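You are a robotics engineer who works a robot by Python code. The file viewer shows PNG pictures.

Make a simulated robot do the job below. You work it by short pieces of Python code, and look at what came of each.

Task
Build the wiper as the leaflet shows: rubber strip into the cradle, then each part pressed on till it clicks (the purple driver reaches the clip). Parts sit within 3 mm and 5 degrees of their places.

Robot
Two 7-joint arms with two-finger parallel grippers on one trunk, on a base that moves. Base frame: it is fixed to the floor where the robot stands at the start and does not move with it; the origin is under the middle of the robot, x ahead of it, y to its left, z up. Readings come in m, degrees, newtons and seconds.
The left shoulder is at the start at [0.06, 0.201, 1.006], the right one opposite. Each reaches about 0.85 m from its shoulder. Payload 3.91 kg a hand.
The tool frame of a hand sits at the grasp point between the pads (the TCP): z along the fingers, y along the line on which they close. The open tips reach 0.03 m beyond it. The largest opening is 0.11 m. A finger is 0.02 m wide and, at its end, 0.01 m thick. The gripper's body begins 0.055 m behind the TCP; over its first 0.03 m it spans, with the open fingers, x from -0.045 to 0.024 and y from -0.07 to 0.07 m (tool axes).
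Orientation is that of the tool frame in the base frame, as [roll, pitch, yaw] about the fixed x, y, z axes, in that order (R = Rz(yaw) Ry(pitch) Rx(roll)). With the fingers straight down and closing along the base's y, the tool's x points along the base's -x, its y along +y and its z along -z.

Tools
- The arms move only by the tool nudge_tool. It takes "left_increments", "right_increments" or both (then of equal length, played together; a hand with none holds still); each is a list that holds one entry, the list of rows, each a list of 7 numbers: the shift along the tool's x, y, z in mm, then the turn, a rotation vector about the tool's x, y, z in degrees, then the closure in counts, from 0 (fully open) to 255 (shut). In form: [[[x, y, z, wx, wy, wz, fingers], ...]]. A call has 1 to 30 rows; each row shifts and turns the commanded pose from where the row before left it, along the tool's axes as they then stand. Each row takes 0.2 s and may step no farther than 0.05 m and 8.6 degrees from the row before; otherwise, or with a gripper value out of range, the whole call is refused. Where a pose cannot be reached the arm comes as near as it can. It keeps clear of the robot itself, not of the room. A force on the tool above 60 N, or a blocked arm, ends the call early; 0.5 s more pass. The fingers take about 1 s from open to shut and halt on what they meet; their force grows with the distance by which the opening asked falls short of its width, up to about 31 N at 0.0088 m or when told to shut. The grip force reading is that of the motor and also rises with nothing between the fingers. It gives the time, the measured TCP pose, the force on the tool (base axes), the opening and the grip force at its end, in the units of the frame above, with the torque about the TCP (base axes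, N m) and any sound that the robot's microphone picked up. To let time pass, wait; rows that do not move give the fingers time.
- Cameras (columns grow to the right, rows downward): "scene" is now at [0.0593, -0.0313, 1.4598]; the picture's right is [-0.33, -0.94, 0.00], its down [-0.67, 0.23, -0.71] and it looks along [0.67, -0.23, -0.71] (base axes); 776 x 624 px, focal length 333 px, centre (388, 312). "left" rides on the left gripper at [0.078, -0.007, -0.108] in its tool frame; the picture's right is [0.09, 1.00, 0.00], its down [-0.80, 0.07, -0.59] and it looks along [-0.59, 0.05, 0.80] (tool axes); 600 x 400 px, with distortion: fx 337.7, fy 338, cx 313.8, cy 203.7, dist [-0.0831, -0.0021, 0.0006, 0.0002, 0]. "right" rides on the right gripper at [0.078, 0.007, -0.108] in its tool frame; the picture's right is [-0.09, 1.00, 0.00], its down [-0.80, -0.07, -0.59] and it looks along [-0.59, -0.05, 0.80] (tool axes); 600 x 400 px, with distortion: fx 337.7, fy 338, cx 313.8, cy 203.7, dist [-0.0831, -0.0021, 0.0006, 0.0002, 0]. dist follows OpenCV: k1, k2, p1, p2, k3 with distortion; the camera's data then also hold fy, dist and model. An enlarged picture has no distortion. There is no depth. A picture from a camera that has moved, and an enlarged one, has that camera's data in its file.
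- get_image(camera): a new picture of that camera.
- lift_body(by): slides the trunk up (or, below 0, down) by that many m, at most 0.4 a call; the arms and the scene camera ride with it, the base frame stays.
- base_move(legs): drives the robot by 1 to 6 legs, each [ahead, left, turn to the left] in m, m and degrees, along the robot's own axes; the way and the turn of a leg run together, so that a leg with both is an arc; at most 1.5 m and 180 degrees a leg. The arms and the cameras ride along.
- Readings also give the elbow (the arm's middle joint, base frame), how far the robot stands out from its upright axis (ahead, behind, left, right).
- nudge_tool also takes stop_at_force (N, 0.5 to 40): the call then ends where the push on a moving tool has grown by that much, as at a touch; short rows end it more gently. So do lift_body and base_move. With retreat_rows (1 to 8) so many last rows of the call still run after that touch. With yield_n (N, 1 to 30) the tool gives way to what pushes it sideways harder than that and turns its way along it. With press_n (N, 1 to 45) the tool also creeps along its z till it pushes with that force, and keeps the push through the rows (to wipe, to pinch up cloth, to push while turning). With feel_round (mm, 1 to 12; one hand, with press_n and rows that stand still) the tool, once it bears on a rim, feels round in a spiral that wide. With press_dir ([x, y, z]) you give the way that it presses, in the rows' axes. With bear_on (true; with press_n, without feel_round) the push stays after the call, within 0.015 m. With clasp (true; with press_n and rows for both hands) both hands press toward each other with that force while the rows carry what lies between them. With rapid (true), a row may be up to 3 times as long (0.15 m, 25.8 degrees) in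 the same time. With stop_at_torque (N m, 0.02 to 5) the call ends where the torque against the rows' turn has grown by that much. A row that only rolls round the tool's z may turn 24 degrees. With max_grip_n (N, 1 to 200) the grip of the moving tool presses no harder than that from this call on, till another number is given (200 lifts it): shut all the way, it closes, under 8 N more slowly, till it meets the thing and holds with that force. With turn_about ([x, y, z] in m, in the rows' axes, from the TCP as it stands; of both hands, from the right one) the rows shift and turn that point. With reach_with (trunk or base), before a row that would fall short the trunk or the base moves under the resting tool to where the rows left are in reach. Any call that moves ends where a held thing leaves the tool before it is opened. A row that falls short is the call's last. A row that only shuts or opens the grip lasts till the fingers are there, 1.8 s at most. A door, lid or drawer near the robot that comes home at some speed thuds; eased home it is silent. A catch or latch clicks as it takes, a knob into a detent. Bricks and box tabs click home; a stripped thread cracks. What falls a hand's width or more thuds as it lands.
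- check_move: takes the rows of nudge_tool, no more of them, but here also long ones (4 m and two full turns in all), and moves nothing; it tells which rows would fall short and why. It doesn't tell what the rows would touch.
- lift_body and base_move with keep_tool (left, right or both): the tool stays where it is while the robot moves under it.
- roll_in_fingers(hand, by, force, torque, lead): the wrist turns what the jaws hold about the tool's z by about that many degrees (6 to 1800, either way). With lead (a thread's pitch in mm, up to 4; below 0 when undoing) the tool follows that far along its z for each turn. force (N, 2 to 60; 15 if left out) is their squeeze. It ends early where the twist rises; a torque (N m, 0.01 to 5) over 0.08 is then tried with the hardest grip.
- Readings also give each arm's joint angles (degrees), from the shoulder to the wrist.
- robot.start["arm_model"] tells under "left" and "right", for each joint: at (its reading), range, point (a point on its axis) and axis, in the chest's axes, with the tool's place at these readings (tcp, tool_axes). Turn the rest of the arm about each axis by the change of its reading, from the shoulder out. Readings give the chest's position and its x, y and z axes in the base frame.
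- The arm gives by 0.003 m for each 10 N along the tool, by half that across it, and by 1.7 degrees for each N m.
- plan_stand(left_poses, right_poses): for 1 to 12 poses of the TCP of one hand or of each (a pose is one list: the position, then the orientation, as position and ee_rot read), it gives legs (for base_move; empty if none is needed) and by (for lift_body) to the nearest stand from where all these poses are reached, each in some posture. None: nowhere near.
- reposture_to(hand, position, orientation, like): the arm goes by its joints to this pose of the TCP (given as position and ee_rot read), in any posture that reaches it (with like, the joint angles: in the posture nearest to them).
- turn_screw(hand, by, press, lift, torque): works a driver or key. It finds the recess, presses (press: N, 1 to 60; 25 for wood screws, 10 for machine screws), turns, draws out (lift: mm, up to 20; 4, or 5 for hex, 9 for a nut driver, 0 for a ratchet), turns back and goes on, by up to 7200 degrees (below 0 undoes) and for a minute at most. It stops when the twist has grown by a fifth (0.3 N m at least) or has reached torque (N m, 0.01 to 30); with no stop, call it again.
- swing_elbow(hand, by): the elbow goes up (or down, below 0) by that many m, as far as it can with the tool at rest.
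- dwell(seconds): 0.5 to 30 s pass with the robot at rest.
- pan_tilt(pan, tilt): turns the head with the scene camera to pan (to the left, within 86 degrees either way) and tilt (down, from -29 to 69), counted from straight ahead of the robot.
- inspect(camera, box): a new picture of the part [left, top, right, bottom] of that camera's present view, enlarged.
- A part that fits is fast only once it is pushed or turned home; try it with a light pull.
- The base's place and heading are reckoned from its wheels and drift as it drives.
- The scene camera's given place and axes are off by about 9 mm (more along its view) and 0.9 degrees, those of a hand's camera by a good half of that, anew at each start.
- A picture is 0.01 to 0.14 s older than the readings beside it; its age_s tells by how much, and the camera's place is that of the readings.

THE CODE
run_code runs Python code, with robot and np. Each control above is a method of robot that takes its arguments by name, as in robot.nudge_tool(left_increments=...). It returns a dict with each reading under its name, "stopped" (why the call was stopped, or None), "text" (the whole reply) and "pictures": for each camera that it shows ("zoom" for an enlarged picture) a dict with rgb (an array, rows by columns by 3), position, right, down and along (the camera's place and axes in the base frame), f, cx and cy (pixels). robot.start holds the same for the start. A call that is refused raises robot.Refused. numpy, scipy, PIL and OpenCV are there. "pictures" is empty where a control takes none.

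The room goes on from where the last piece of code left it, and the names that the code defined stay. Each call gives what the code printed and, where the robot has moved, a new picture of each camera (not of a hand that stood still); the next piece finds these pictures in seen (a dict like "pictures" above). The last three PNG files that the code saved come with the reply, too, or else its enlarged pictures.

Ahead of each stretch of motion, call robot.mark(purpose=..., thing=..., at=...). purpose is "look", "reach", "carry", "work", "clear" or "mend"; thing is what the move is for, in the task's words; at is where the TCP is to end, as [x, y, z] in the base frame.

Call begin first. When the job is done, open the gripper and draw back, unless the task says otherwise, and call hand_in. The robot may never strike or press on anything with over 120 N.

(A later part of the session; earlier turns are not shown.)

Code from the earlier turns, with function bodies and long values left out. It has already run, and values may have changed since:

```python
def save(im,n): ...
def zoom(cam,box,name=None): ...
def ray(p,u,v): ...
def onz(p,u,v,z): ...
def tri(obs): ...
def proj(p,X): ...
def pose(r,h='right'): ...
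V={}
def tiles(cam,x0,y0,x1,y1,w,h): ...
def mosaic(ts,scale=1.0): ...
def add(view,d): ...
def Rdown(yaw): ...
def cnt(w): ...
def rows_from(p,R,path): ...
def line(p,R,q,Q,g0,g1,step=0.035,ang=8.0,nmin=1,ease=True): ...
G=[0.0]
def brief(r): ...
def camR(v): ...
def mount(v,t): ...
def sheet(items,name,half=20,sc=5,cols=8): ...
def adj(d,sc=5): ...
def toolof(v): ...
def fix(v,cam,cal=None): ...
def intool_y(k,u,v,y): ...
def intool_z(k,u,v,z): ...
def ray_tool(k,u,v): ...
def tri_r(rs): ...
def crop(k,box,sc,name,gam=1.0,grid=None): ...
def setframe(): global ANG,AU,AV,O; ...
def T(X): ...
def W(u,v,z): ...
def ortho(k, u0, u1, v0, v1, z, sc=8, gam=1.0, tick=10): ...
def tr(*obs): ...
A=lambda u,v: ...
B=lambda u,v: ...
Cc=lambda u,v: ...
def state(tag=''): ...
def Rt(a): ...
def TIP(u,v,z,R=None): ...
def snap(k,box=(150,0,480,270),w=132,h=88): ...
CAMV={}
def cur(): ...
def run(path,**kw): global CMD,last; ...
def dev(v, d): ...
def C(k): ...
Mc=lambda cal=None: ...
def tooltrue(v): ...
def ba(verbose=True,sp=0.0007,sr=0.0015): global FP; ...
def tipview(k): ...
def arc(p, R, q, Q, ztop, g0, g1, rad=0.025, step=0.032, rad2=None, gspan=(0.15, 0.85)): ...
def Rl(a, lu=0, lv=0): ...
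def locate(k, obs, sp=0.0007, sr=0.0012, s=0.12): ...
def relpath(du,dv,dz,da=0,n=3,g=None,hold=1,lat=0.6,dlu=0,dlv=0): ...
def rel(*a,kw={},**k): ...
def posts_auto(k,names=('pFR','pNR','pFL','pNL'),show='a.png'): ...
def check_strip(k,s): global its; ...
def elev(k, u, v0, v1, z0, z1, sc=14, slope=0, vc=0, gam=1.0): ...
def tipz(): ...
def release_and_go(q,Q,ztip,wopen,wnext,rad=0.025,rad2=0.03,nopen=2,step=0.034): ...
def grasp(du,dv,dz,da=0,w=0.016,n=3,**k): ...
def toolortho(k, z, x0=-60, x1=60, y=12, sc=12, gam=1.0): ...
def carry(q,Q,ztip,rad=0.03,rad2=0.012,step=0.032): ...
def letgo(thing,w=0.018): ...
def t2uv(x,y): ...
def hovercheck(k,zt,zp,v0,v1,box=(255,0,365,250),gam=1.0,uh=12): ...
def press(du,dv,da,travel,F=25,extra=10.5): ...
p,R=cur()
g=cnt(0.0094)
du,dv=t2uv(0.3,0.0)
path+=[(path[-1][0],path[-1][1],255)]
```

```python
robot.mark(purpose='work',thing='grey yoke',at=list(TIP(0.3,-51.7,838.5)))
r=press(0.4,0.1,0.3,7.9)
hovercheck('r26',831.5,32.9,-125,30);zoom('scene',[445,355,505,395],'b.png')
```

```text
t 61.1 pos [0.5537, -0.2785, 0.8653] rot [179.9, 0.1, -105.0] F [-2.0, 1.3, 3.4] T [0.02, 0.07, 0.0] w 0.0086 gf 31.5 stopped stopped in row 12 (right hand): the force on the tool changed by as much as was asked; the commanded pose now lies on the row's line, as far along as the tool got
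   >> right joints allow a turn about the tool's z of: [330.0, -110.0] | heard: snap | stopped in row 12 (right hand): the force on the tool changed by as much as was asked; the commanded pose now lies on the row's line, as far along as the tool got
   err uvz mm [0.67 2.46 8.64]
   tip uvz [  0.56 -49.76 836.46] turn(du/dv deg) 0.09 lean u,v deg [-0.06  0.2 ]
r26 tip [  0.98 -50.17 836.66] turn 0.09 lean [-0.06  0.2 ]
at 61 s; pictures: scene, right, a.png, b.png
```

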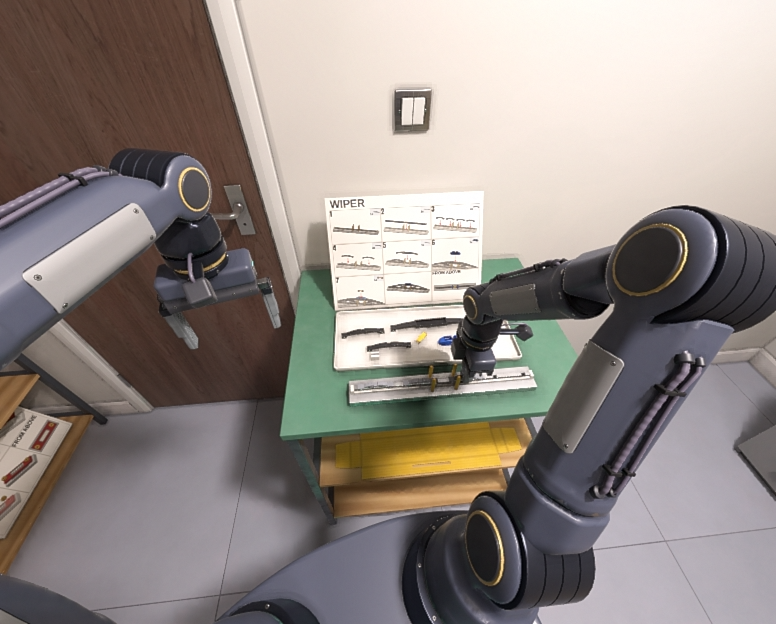

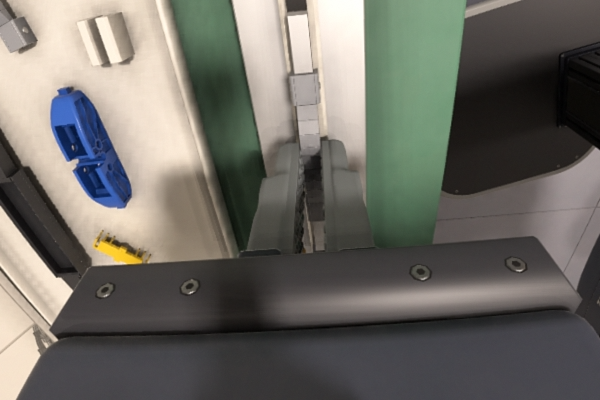

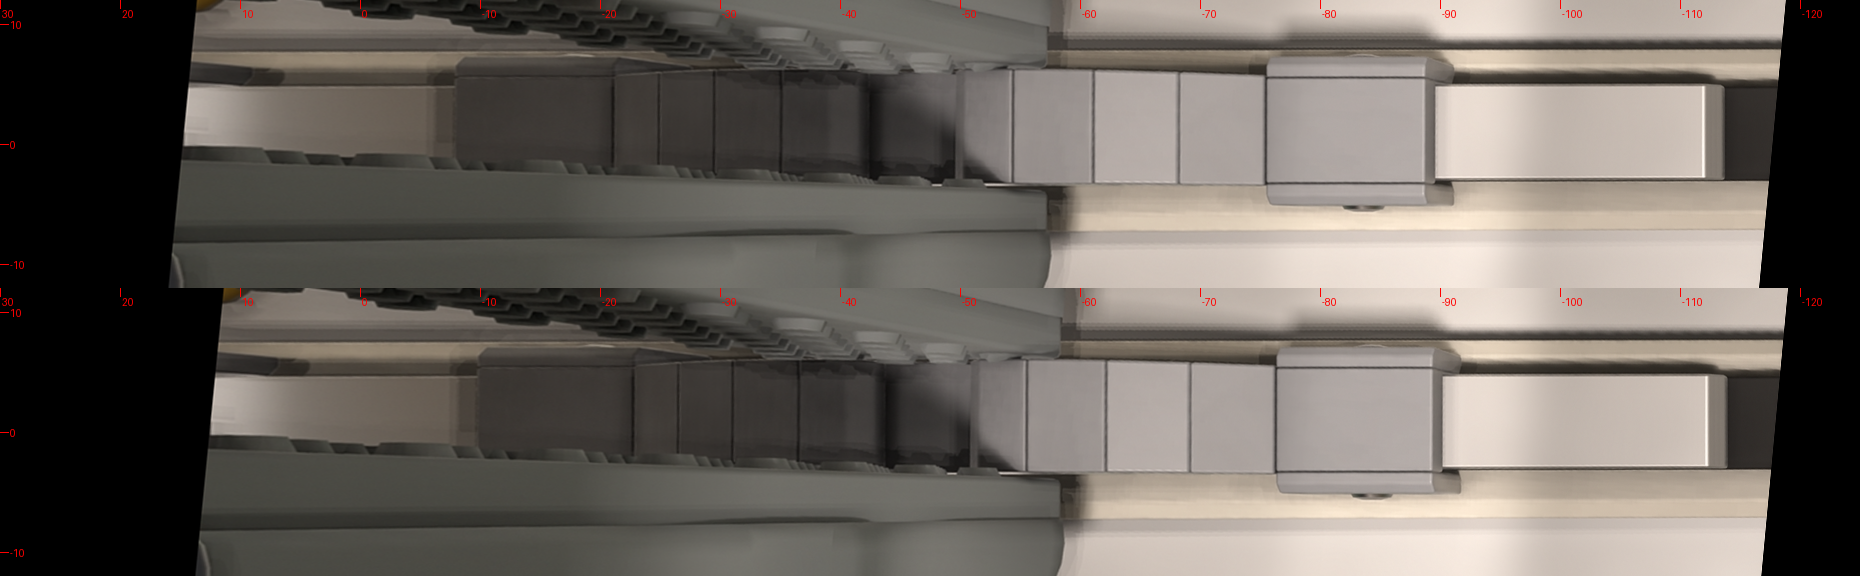

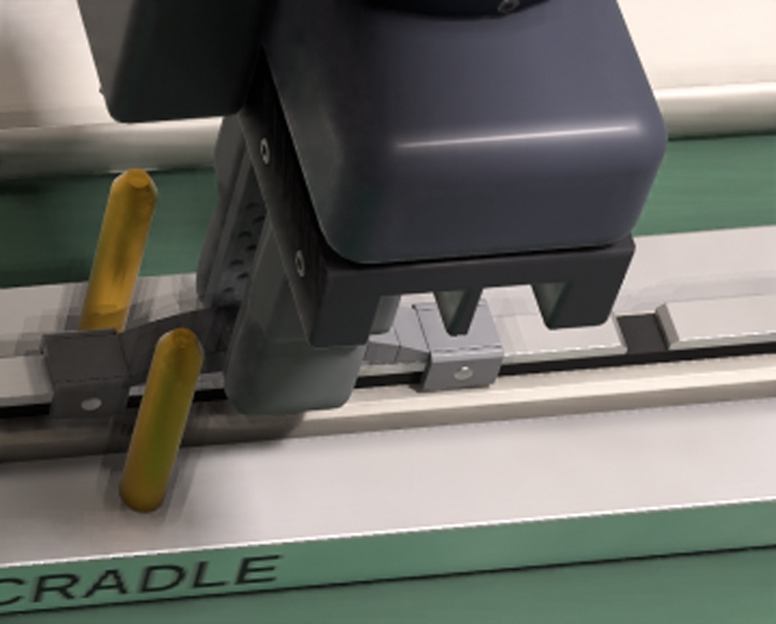

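```python
def release_and_go(q,Q,ztip,wopen,wnext,rad=0.025,rad2=0.03,step=0.036):
    p,R=cur();path=arc(p,R,q,Q,ztip/1000+0.03,0,0,rad=rad,rad2=rad2,step=step)
    k=max(3,len(path)//3);path=[(a,b,cnt(wopen) if i<k else cnt(wnext)) for i,(a,b,c) in enumerate(path)];path.append(path[-1])
    return run(path)
letgo('grey yoke')
robot.mark(purpose='reach',thing='grey yoke',at=list(TIP(145.3,-154.5,812)))
r=release_and_go(TIP(145,-154.5,826),Rt(-10.08),868,0.018,0.018,rad=0.02,rad2=0.04)
snap('r27',(255,30,365,240),100,67);save(toolortho('r27',44,-50,50,y=20,sc=14),'a.png')
```

```text
t 61.9 pos [0.5528, -0.2778, 0.8651] rot [-179.7, 0.1, -105.0] F [-0.2, -0.1, -0.3] T [-0.04, -0.01, 0.0] w 0.0185 gf 0.1 stopped None
   >> right joints allow a turn about the tool's z of: [330.0, -110.0]
   err uvz mm [-0.86 -0.92 -0.03]
   tip uvz [ -0.3  -50.68 836.43] turn(du/dv deg) 0.23 lean u,v deg [0.43 0.2 ]
t 64.3 pos [0.6691, -0.4208, 0.8548] rot [179.8, 0.1, -94.7] F [0.5, 0.7, -0.5] T [0.02, 0.01, -0.03] w 0.0185 gf 0.0 stopped None
   >> right joints allow a turn about the tool's z of: [320.0, -80.0]
   err uvz mm [ 1.5  -3.43 -0.69]
   tip uvz [ 146.5  -157.93  825.31] turn(du/dv deg) -10.07 lean u,v deg [-0.23 -0.08]
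at 64 s; pictures: scene, right, a.png
```

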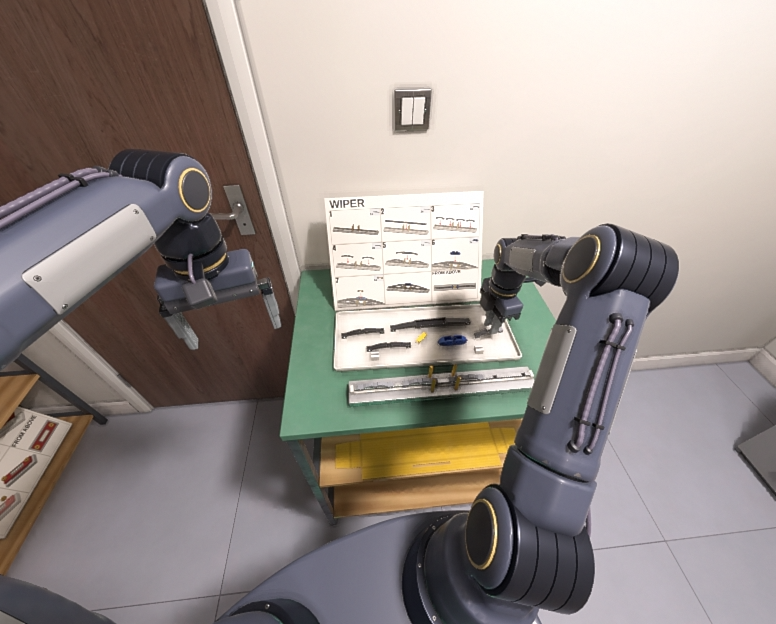

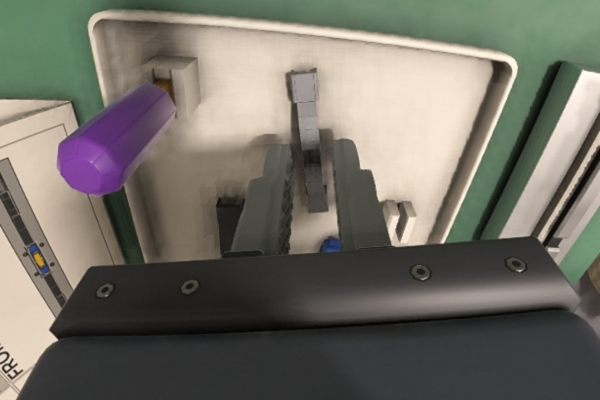

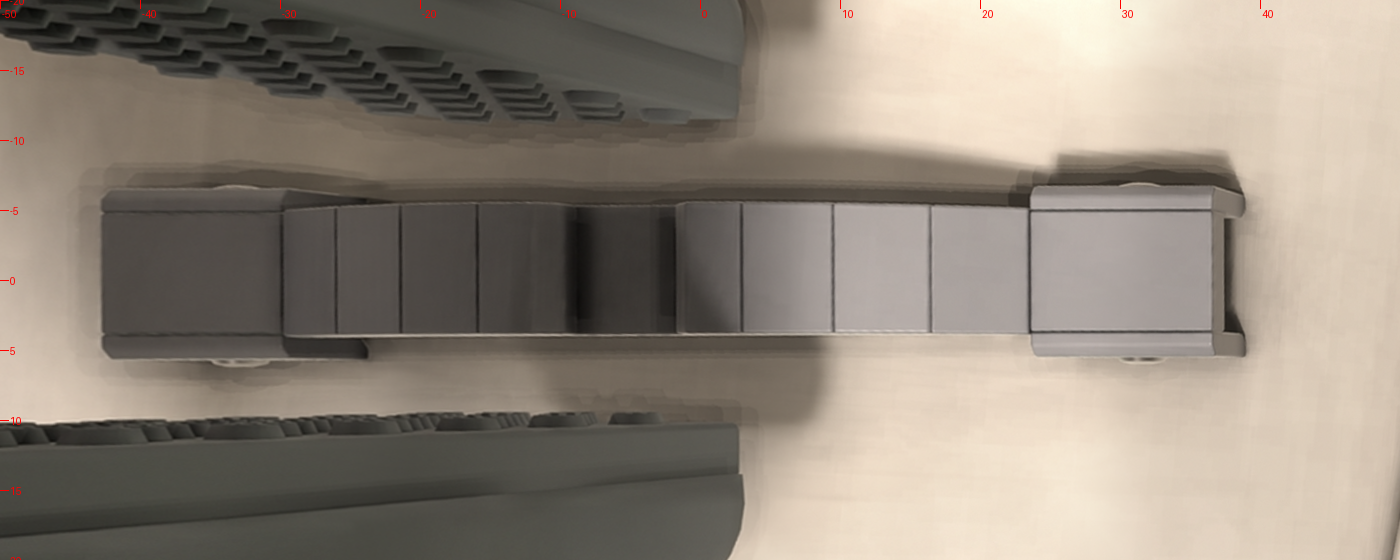

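```python
snap('r28',(40,40,220,210),110,74);save(V['r28']['rgb'],'a.png')
v=dict(CAMV['v']);V['r28f']=v
X,e=tri([(C('s1'),1055,75),(C('r28f'),77,163)]);print(T(X),e)
p,R=cur();print('driver top in tool',R.T@(X-p)*1000)
```

```text
[ 214.5904 -186.9769  887.2764] [np.float64(0.4), np.float64(0.4)]
driver top in tool [ 40.5541 -61.7067 -32.1882]
at 64 s; pictures: a.png
```

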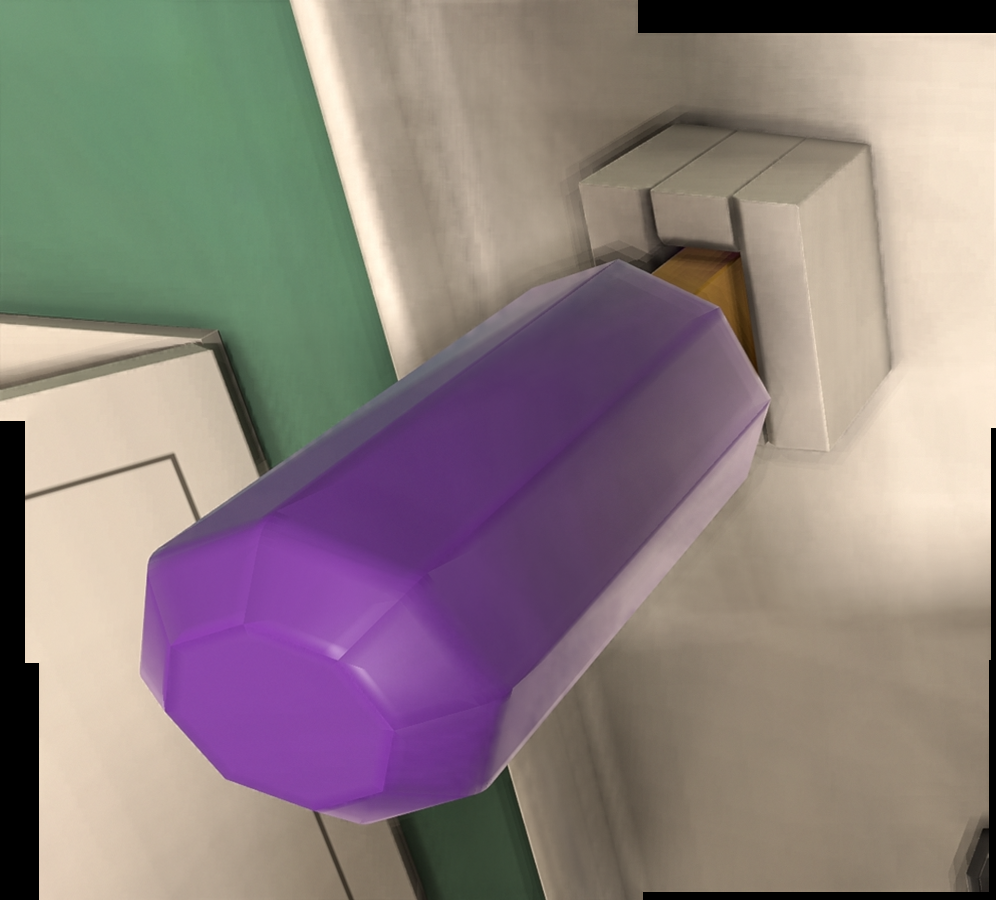

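```python
def grasp(du,dv,dz,da=0,n=3,**k):
    path=relpath(du,dv,dz,da,n=n,hold=1,**k);path+=[(path[-1][0],path[-1][1],255)]
    return run(path)
r=grasp(*t2uv(-1.8,-0.6),-12.6,0.0)
snap('r29',(255,40,365,240),100,67);save(toolortho('r29',29.2,-50,50,sc=14),'a.png')
```

```text
t 65.8 pos [0.67, -0.417, 0.8414] rot [179.7, 0.2, -94.8] F [0.0, 0.2, 0.0] T [0.05, 0.0, 0.0] w 0.0084 gf 31.4 stopped None
   >> right joints allow a turn about the tool's z of: [320.0, -80.0]
   err uvz mm [-0.61  1.72  1.13]
   tip uvz [ 146.16 -154.33  813.85] turn(du/dv deg) -9.89 lean u,v deg [-0.25  0.09]
at 66 s; pictures: scene, right, a.png
```

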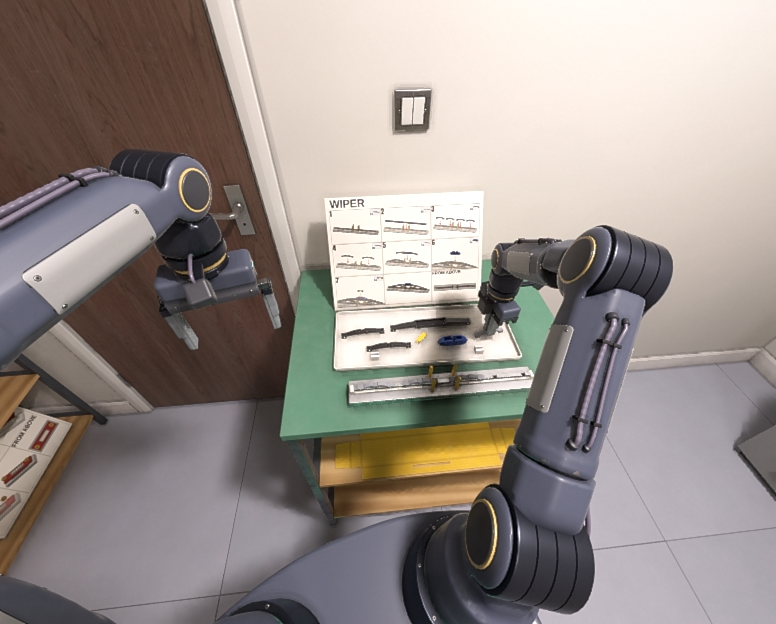

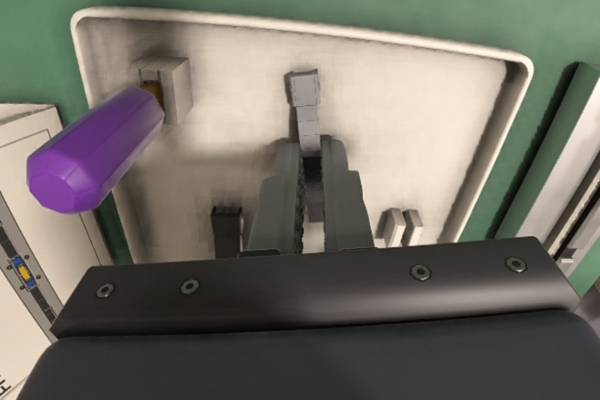

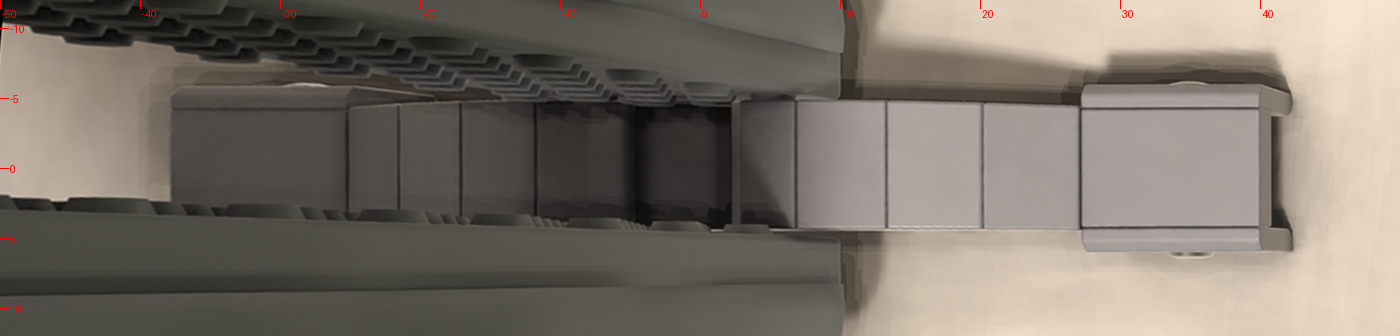

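```python
robot.mark(purpose='carry',thing='grey yoke',at=list(TIP(0.3,-150.7,835.5)))
r=carry(TIP(0.2,-150.2,844.3),Rl(0,-0.1,0.05),862,rad=0.035,rad2=0.016)
hovercheck('r30',831.5,30.1,-220,-70)
```

```text
t 68.2 pos [0.5292, -0.3748, 0.8723] rot [179.8, -0.2, -104.8] F [0.0, -0.5, -1.1] T [-0.01, 0.01, -0.02] w 0.0085 gf 30.9 stopped None
   >> right joints allow a turn about the tool's z of: [340.0, -80.0]
   err uvz mm [-0.31  0.74 -0.7 ]
   tip uvz [  -0.17 -149.43  843.6 ] turn(du/dv deg) -0.01 lean u,v deg [-0.21 -0.2 ]
r30 tip [   0.25 -149.84  843.8 ] turn -0.01 lean [-0.21 -0.2 ]
at 68 s; pictures: scene, right, a.png
```

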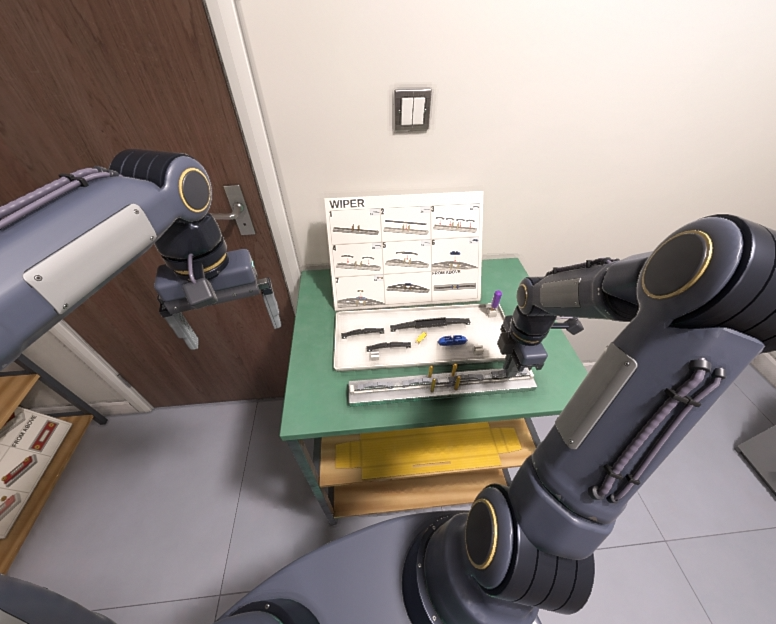

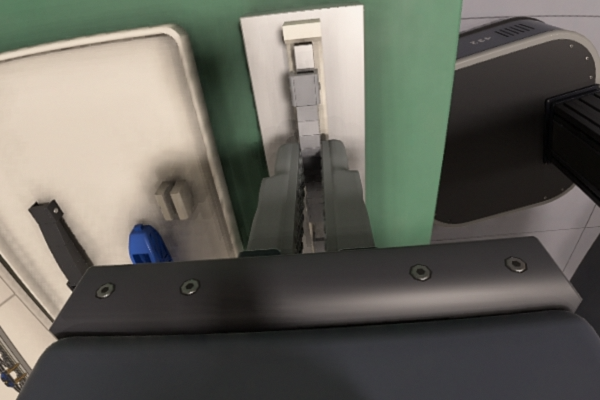

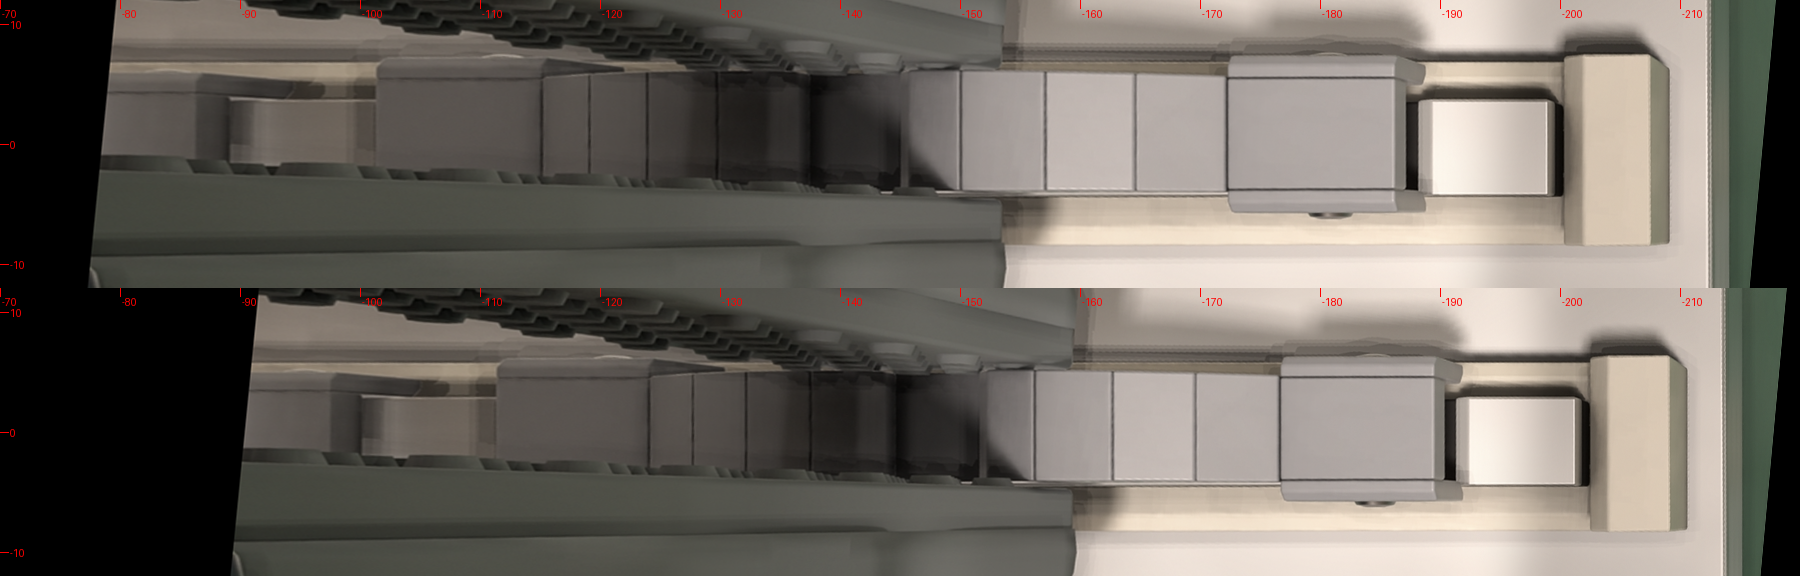

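```python
robot.mark(purpose='work',thing='grey yoke',at=list(TIP(0.3,-150.7,835.5)))
r=press(-0.55,-0.6,0,8.1)
hovercheck('r31',831.5,30.1,-220,-70)
# the black yokes, from earlier pictures
save(np.vstack([ortho(k,110,145,45,175,813,sc=11,gam=0.6) for k in('r1','r2','s9')]+[elev(k,119,45,175,798,830,slope=0.0,vc=110,sc=11,gam=0.6) for k in('r1','s1')]),'b.png')
```

```text
t 71.1 pos [0.528, -0.376, 0.8653] rot [179.7, -0.2, -104.8] F [-1.9, 0.8, 2.9] T [0.03, 0.07, 0.01] w 0.0085 gf 31.3 stopped stopped in row 12 (right hand): the force on the tool changed by as much as was asked; the commanded pose now lies on the row's line, as far along as the tool got
   >> right joints allow a turn about the tool's z of: [340.0, -90.0] | heard: snap | stopped in row 12 (right hand): the force on the tool changed by as much as was asked; the commanded pose now lies on the row's line, as far along as the tool got
   err uvz mm [-0.48 -0.29 10.71]
   tip uvz [  -1.2  -150.32  835.71] turn(du/dv deg) -0.1 lean u,v deg [-0.23 -0.27]
r31 tip [  -0.78 -150.73  835.91] turn -0.1 lean [-0.23 -0.27]
at 71 s; pictures: scene, right, a.png, b.png
```

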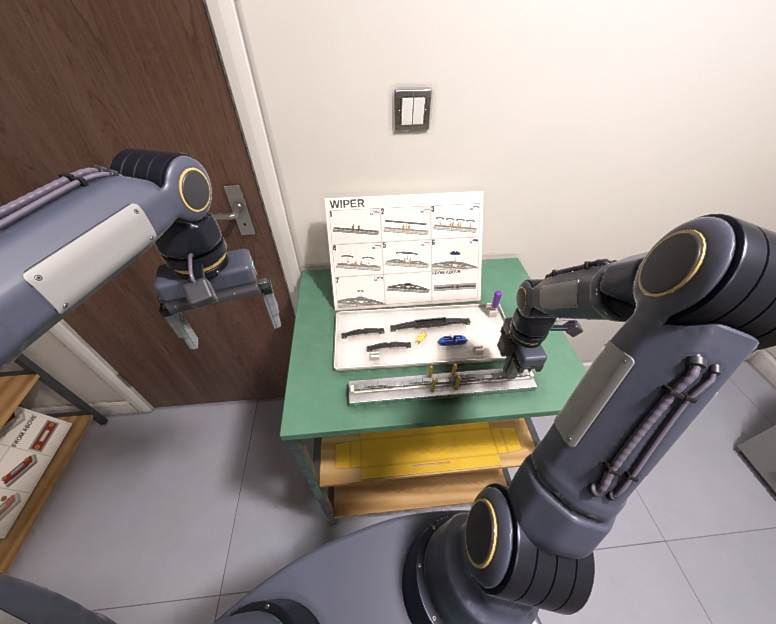

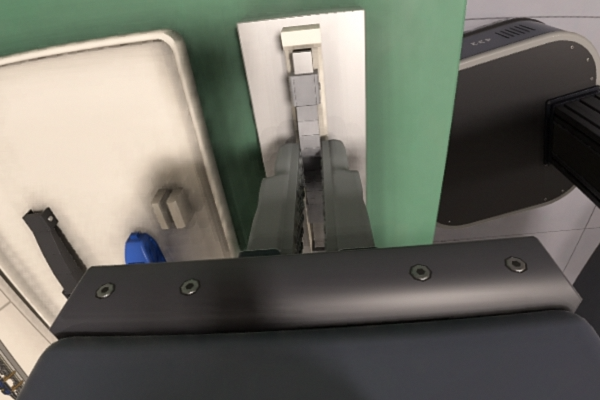

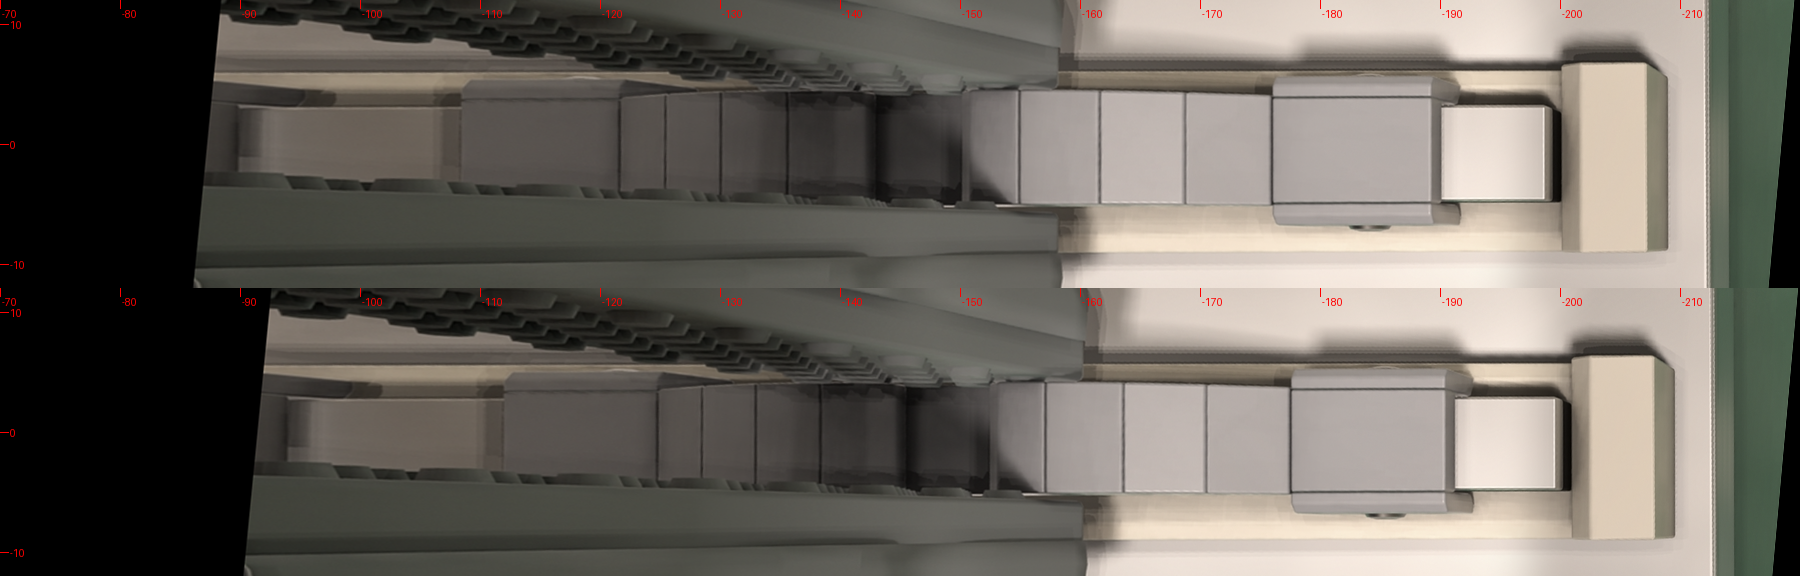

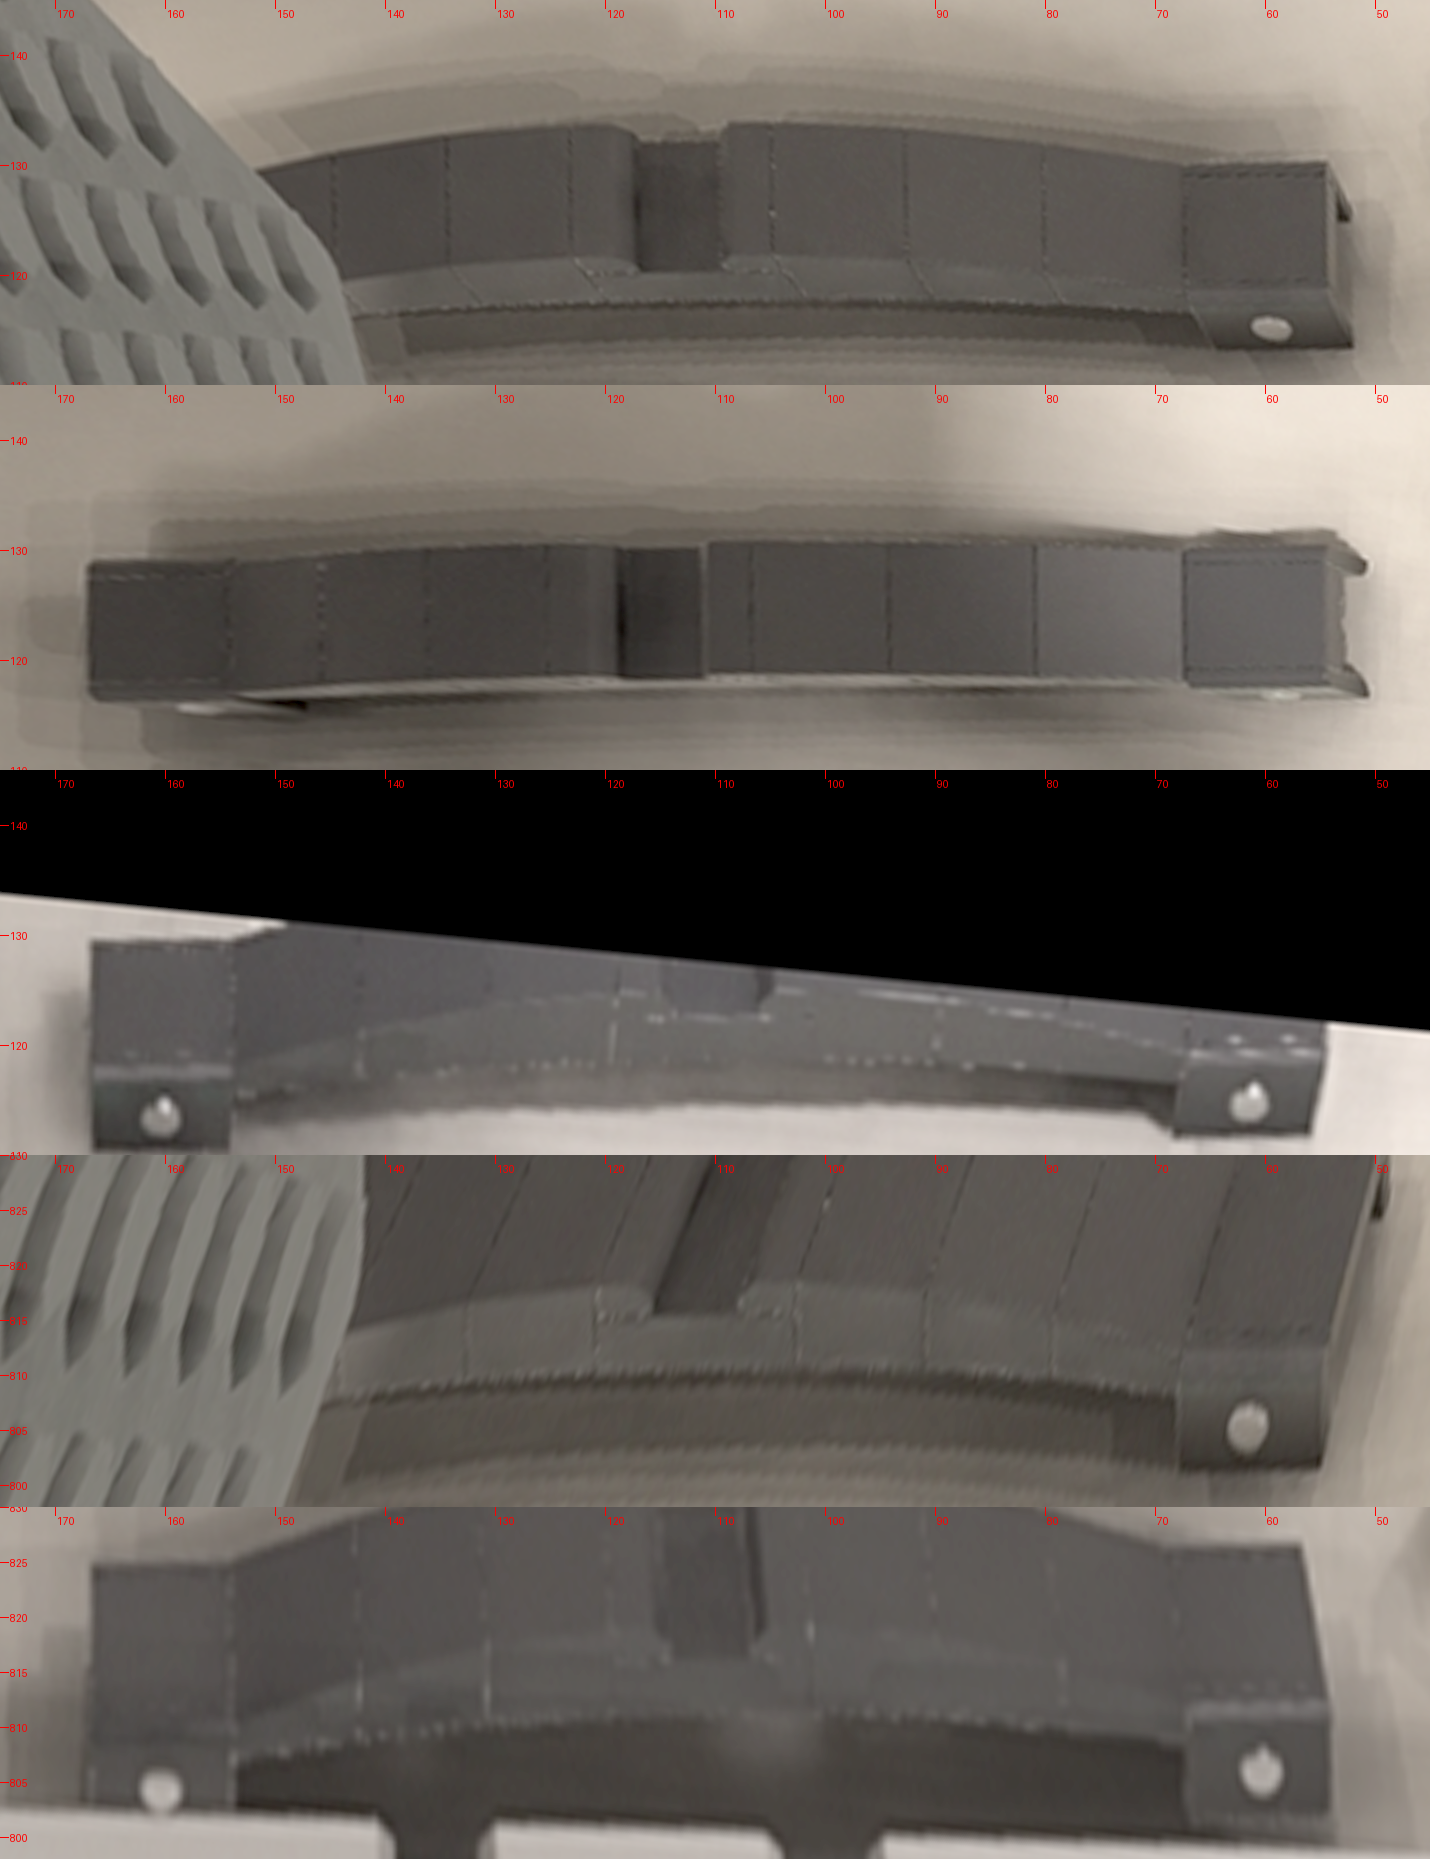

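```python
letgo('grey yoke')
robot.mark(purpose='reach',thing='black yoke',at=list(TIP(124,110.75,813)))
r=release_and_go(TIP(123.7,110.75,828),Rt(-0.7),880,0.018,0.023,rad=0.03,rad2=0.045,step=0.04)
snap('r32',(255,0,365,250),100,67);save(toolortho('r32',45,-70,70,y=20,sc=12,gam=0.6),'a.png')
V['s11']=mosaic(tiles('scene',335,345,550,410,128,103))
save(np.vstack([elev('s11',-5.8,-210,-70,815,850,sc=12),elev('s11',-5.8,-100,40,815,850,sc=12)]),'b.png')
```

```text
t 71.7 pos [0.5268, -0.3766, 0.8646] rot [-179.8, -0.3, -104.8] F [-0.2, 0.1, 0.3] T [0.0, 0.0, -0.02] w 0.0188 gf 0.0 stopped None
   >> right joints allow a turn about the tool's z of: [340.0, -90.0]
   err uvz mm [ 0.83 -2.03 -0.9 ]
   tip uvz [  -0.36 -152.35  834.81] turn(du/dv deg) 0.05 lean u,v deg [ 0.09 -0.22]
t 74.6 pos [0.7166, -0.1527, 0.8588] rot [179.7, 0.1, -103.9] F [-0.6, 0.2, 0.1] T [-0.01, 0.01, 0.02] w 0.0226 gf 0.1 stopped None
   >> right joints allow a turn about the tool's z of: [290.0, -130.0]
   err uvz mm [-0.06  1.6   1.62]
   tip uvz [123.64 112.35 829.62] turn(du/dv deg) -0.92 lean u,v deg [-0.15  0.1 ]
at 75 s; pictures: scene, right, a.png, b.png
```

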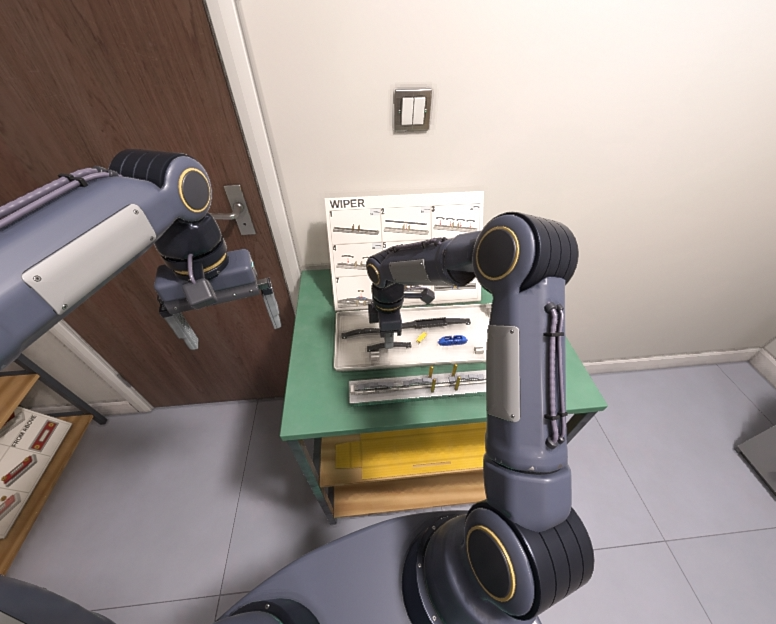

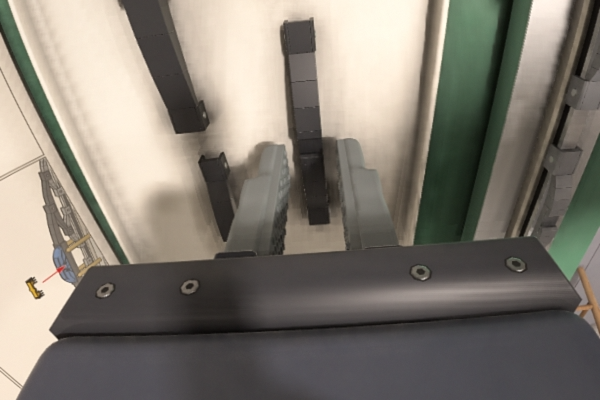

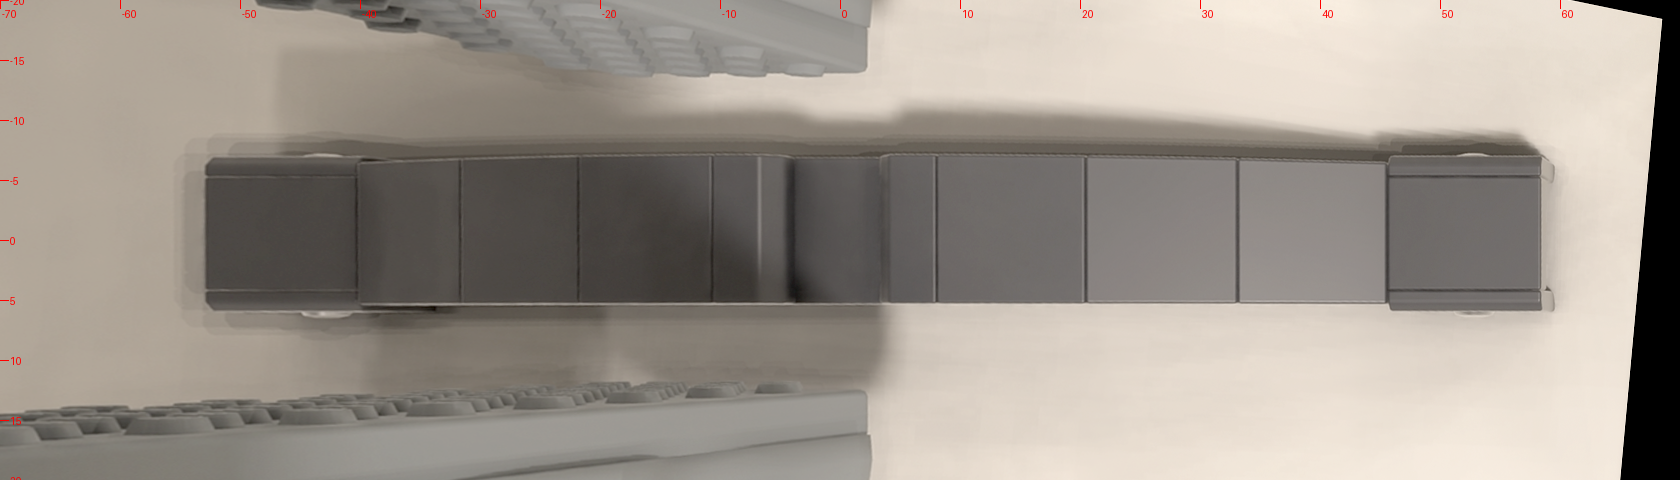

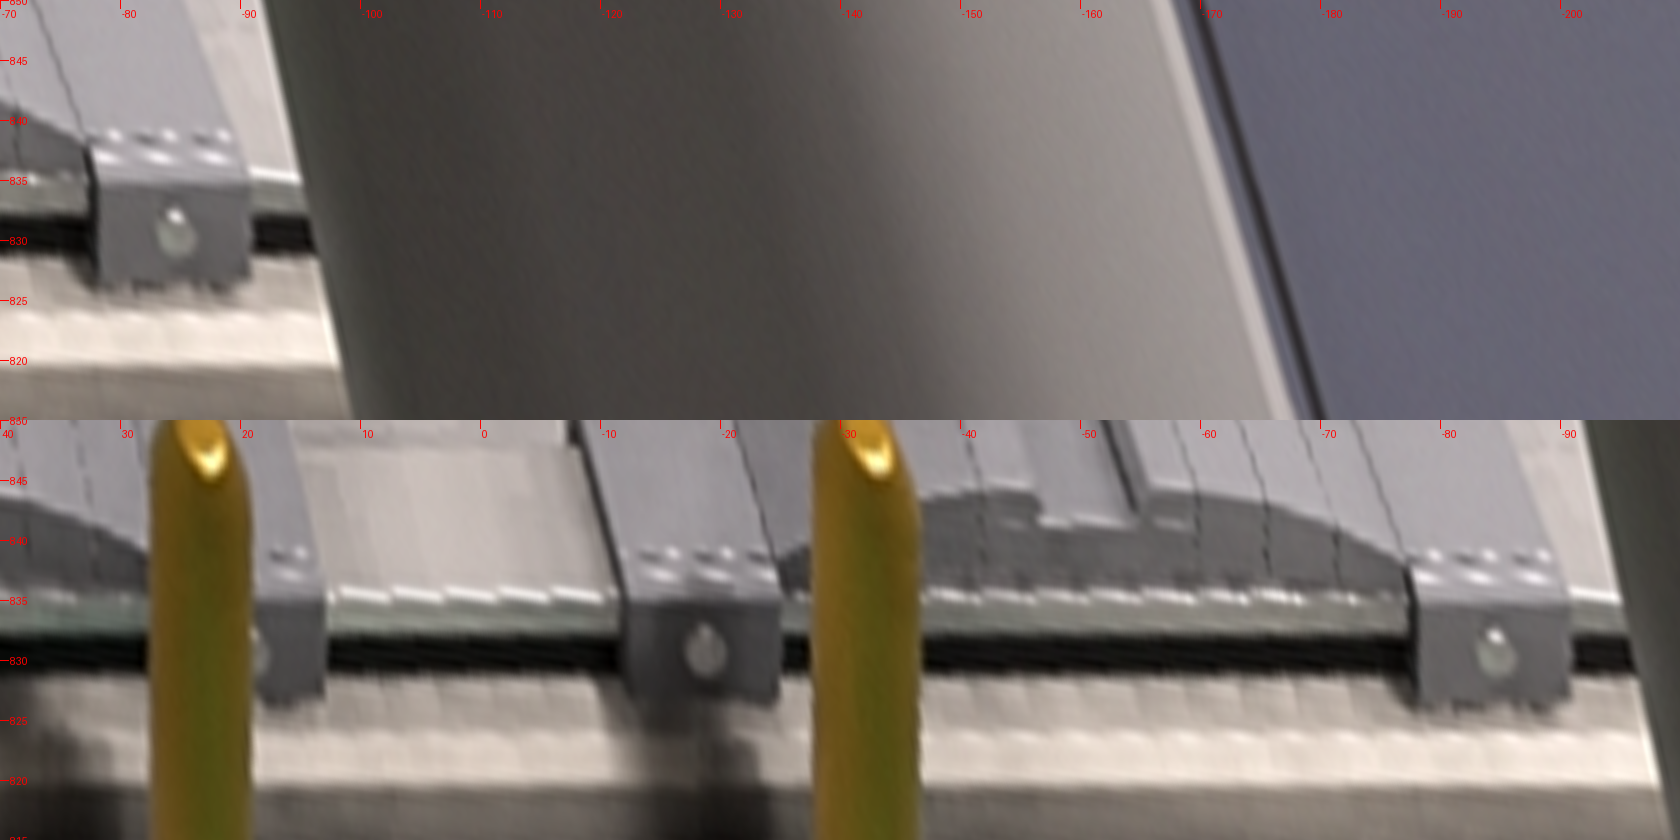

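```python
r=grasp(*t2uv(1.6,-0.6),-17,0.0)
snap('r33',(255,0,365,250),100,67);save(toolortho('r33',29.2,-70,70,sc=12,gam=0.6),'a.png')
```

```text
t 76.3 pos [0.7158, -0.1536, 0.8421] rot [179.7, 0.0, -103.9] F [-0.9, -0.3, -0.9] T [0.03, 0.01, -0.01] w 0.0117 gf 30.6 stopped None
   >> right joints allow a turn about the tool's z of: [290.0, -130.0]
   err uvz mm [ 0.5   0.63 -0.39]
   tip uvz [124.77 111.39 812.23] turn(du/dv deg) -0.88 lean u,v deg [-0.22  0.04]
at 76 s; pictures: scene, right, a.png
```

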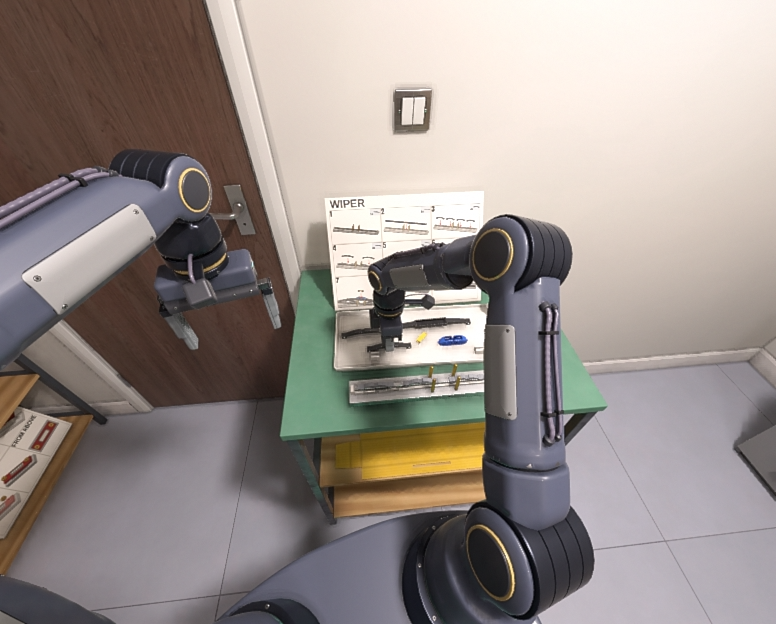

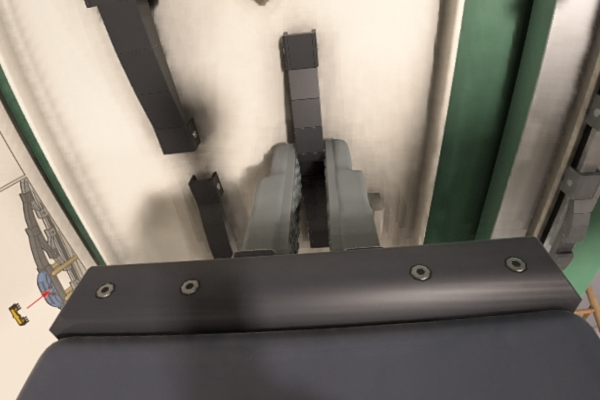

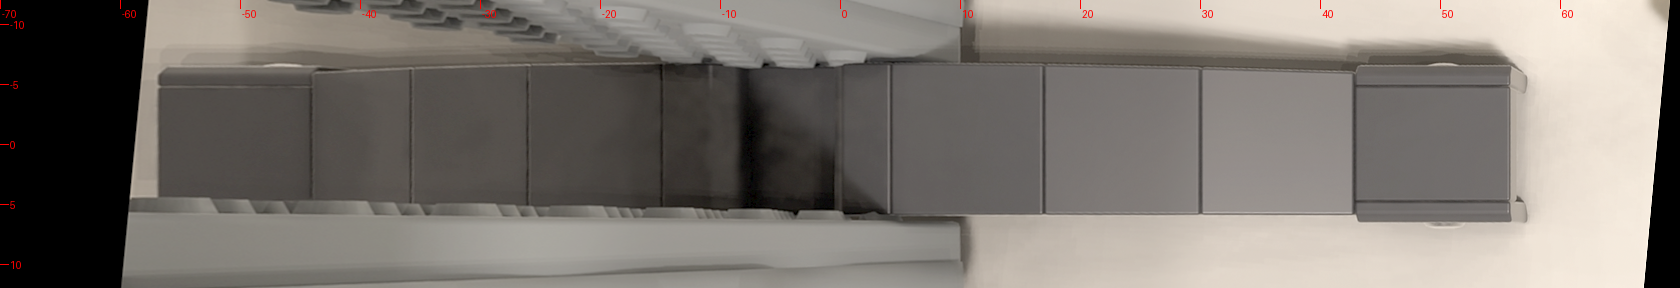

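```python
robot.mark(purpose='carry',thing='black yoke',at=list(TIP(0.3,101.7,844.5)))
r=carry(TIP(0.3,102.2,854),Rl(0,-0.1,0.05),870,rad=0.04,rad2=0.014)
hovercheck('r34',841.6,29.1,25,180,gam=0.7)
```

```text
t 78.3 pos [0.5943, -0.1305, 0.8823] rot [180.0, 0.2, -104.9] F [0.4, 0.5, 0.2] T [-0.03, 0.0, -0.01] w 0.0117 gf 31.0 stopped None
   >> right joints allow a turn about the tool's z of: [300.0, -140.0]
   err uvz mm [ 0.78  0.04 -1.29]
   tip uvz [  1.03 102.27 852.71] turn(du/dv deg) 0.21 lean u,v deg [0.01 0.15]
r34 tip [  1.44 101.86 852.91] turn 0.21 lean [0.01 0.15]
at 78 s; pictures: scene, right, a.png
```

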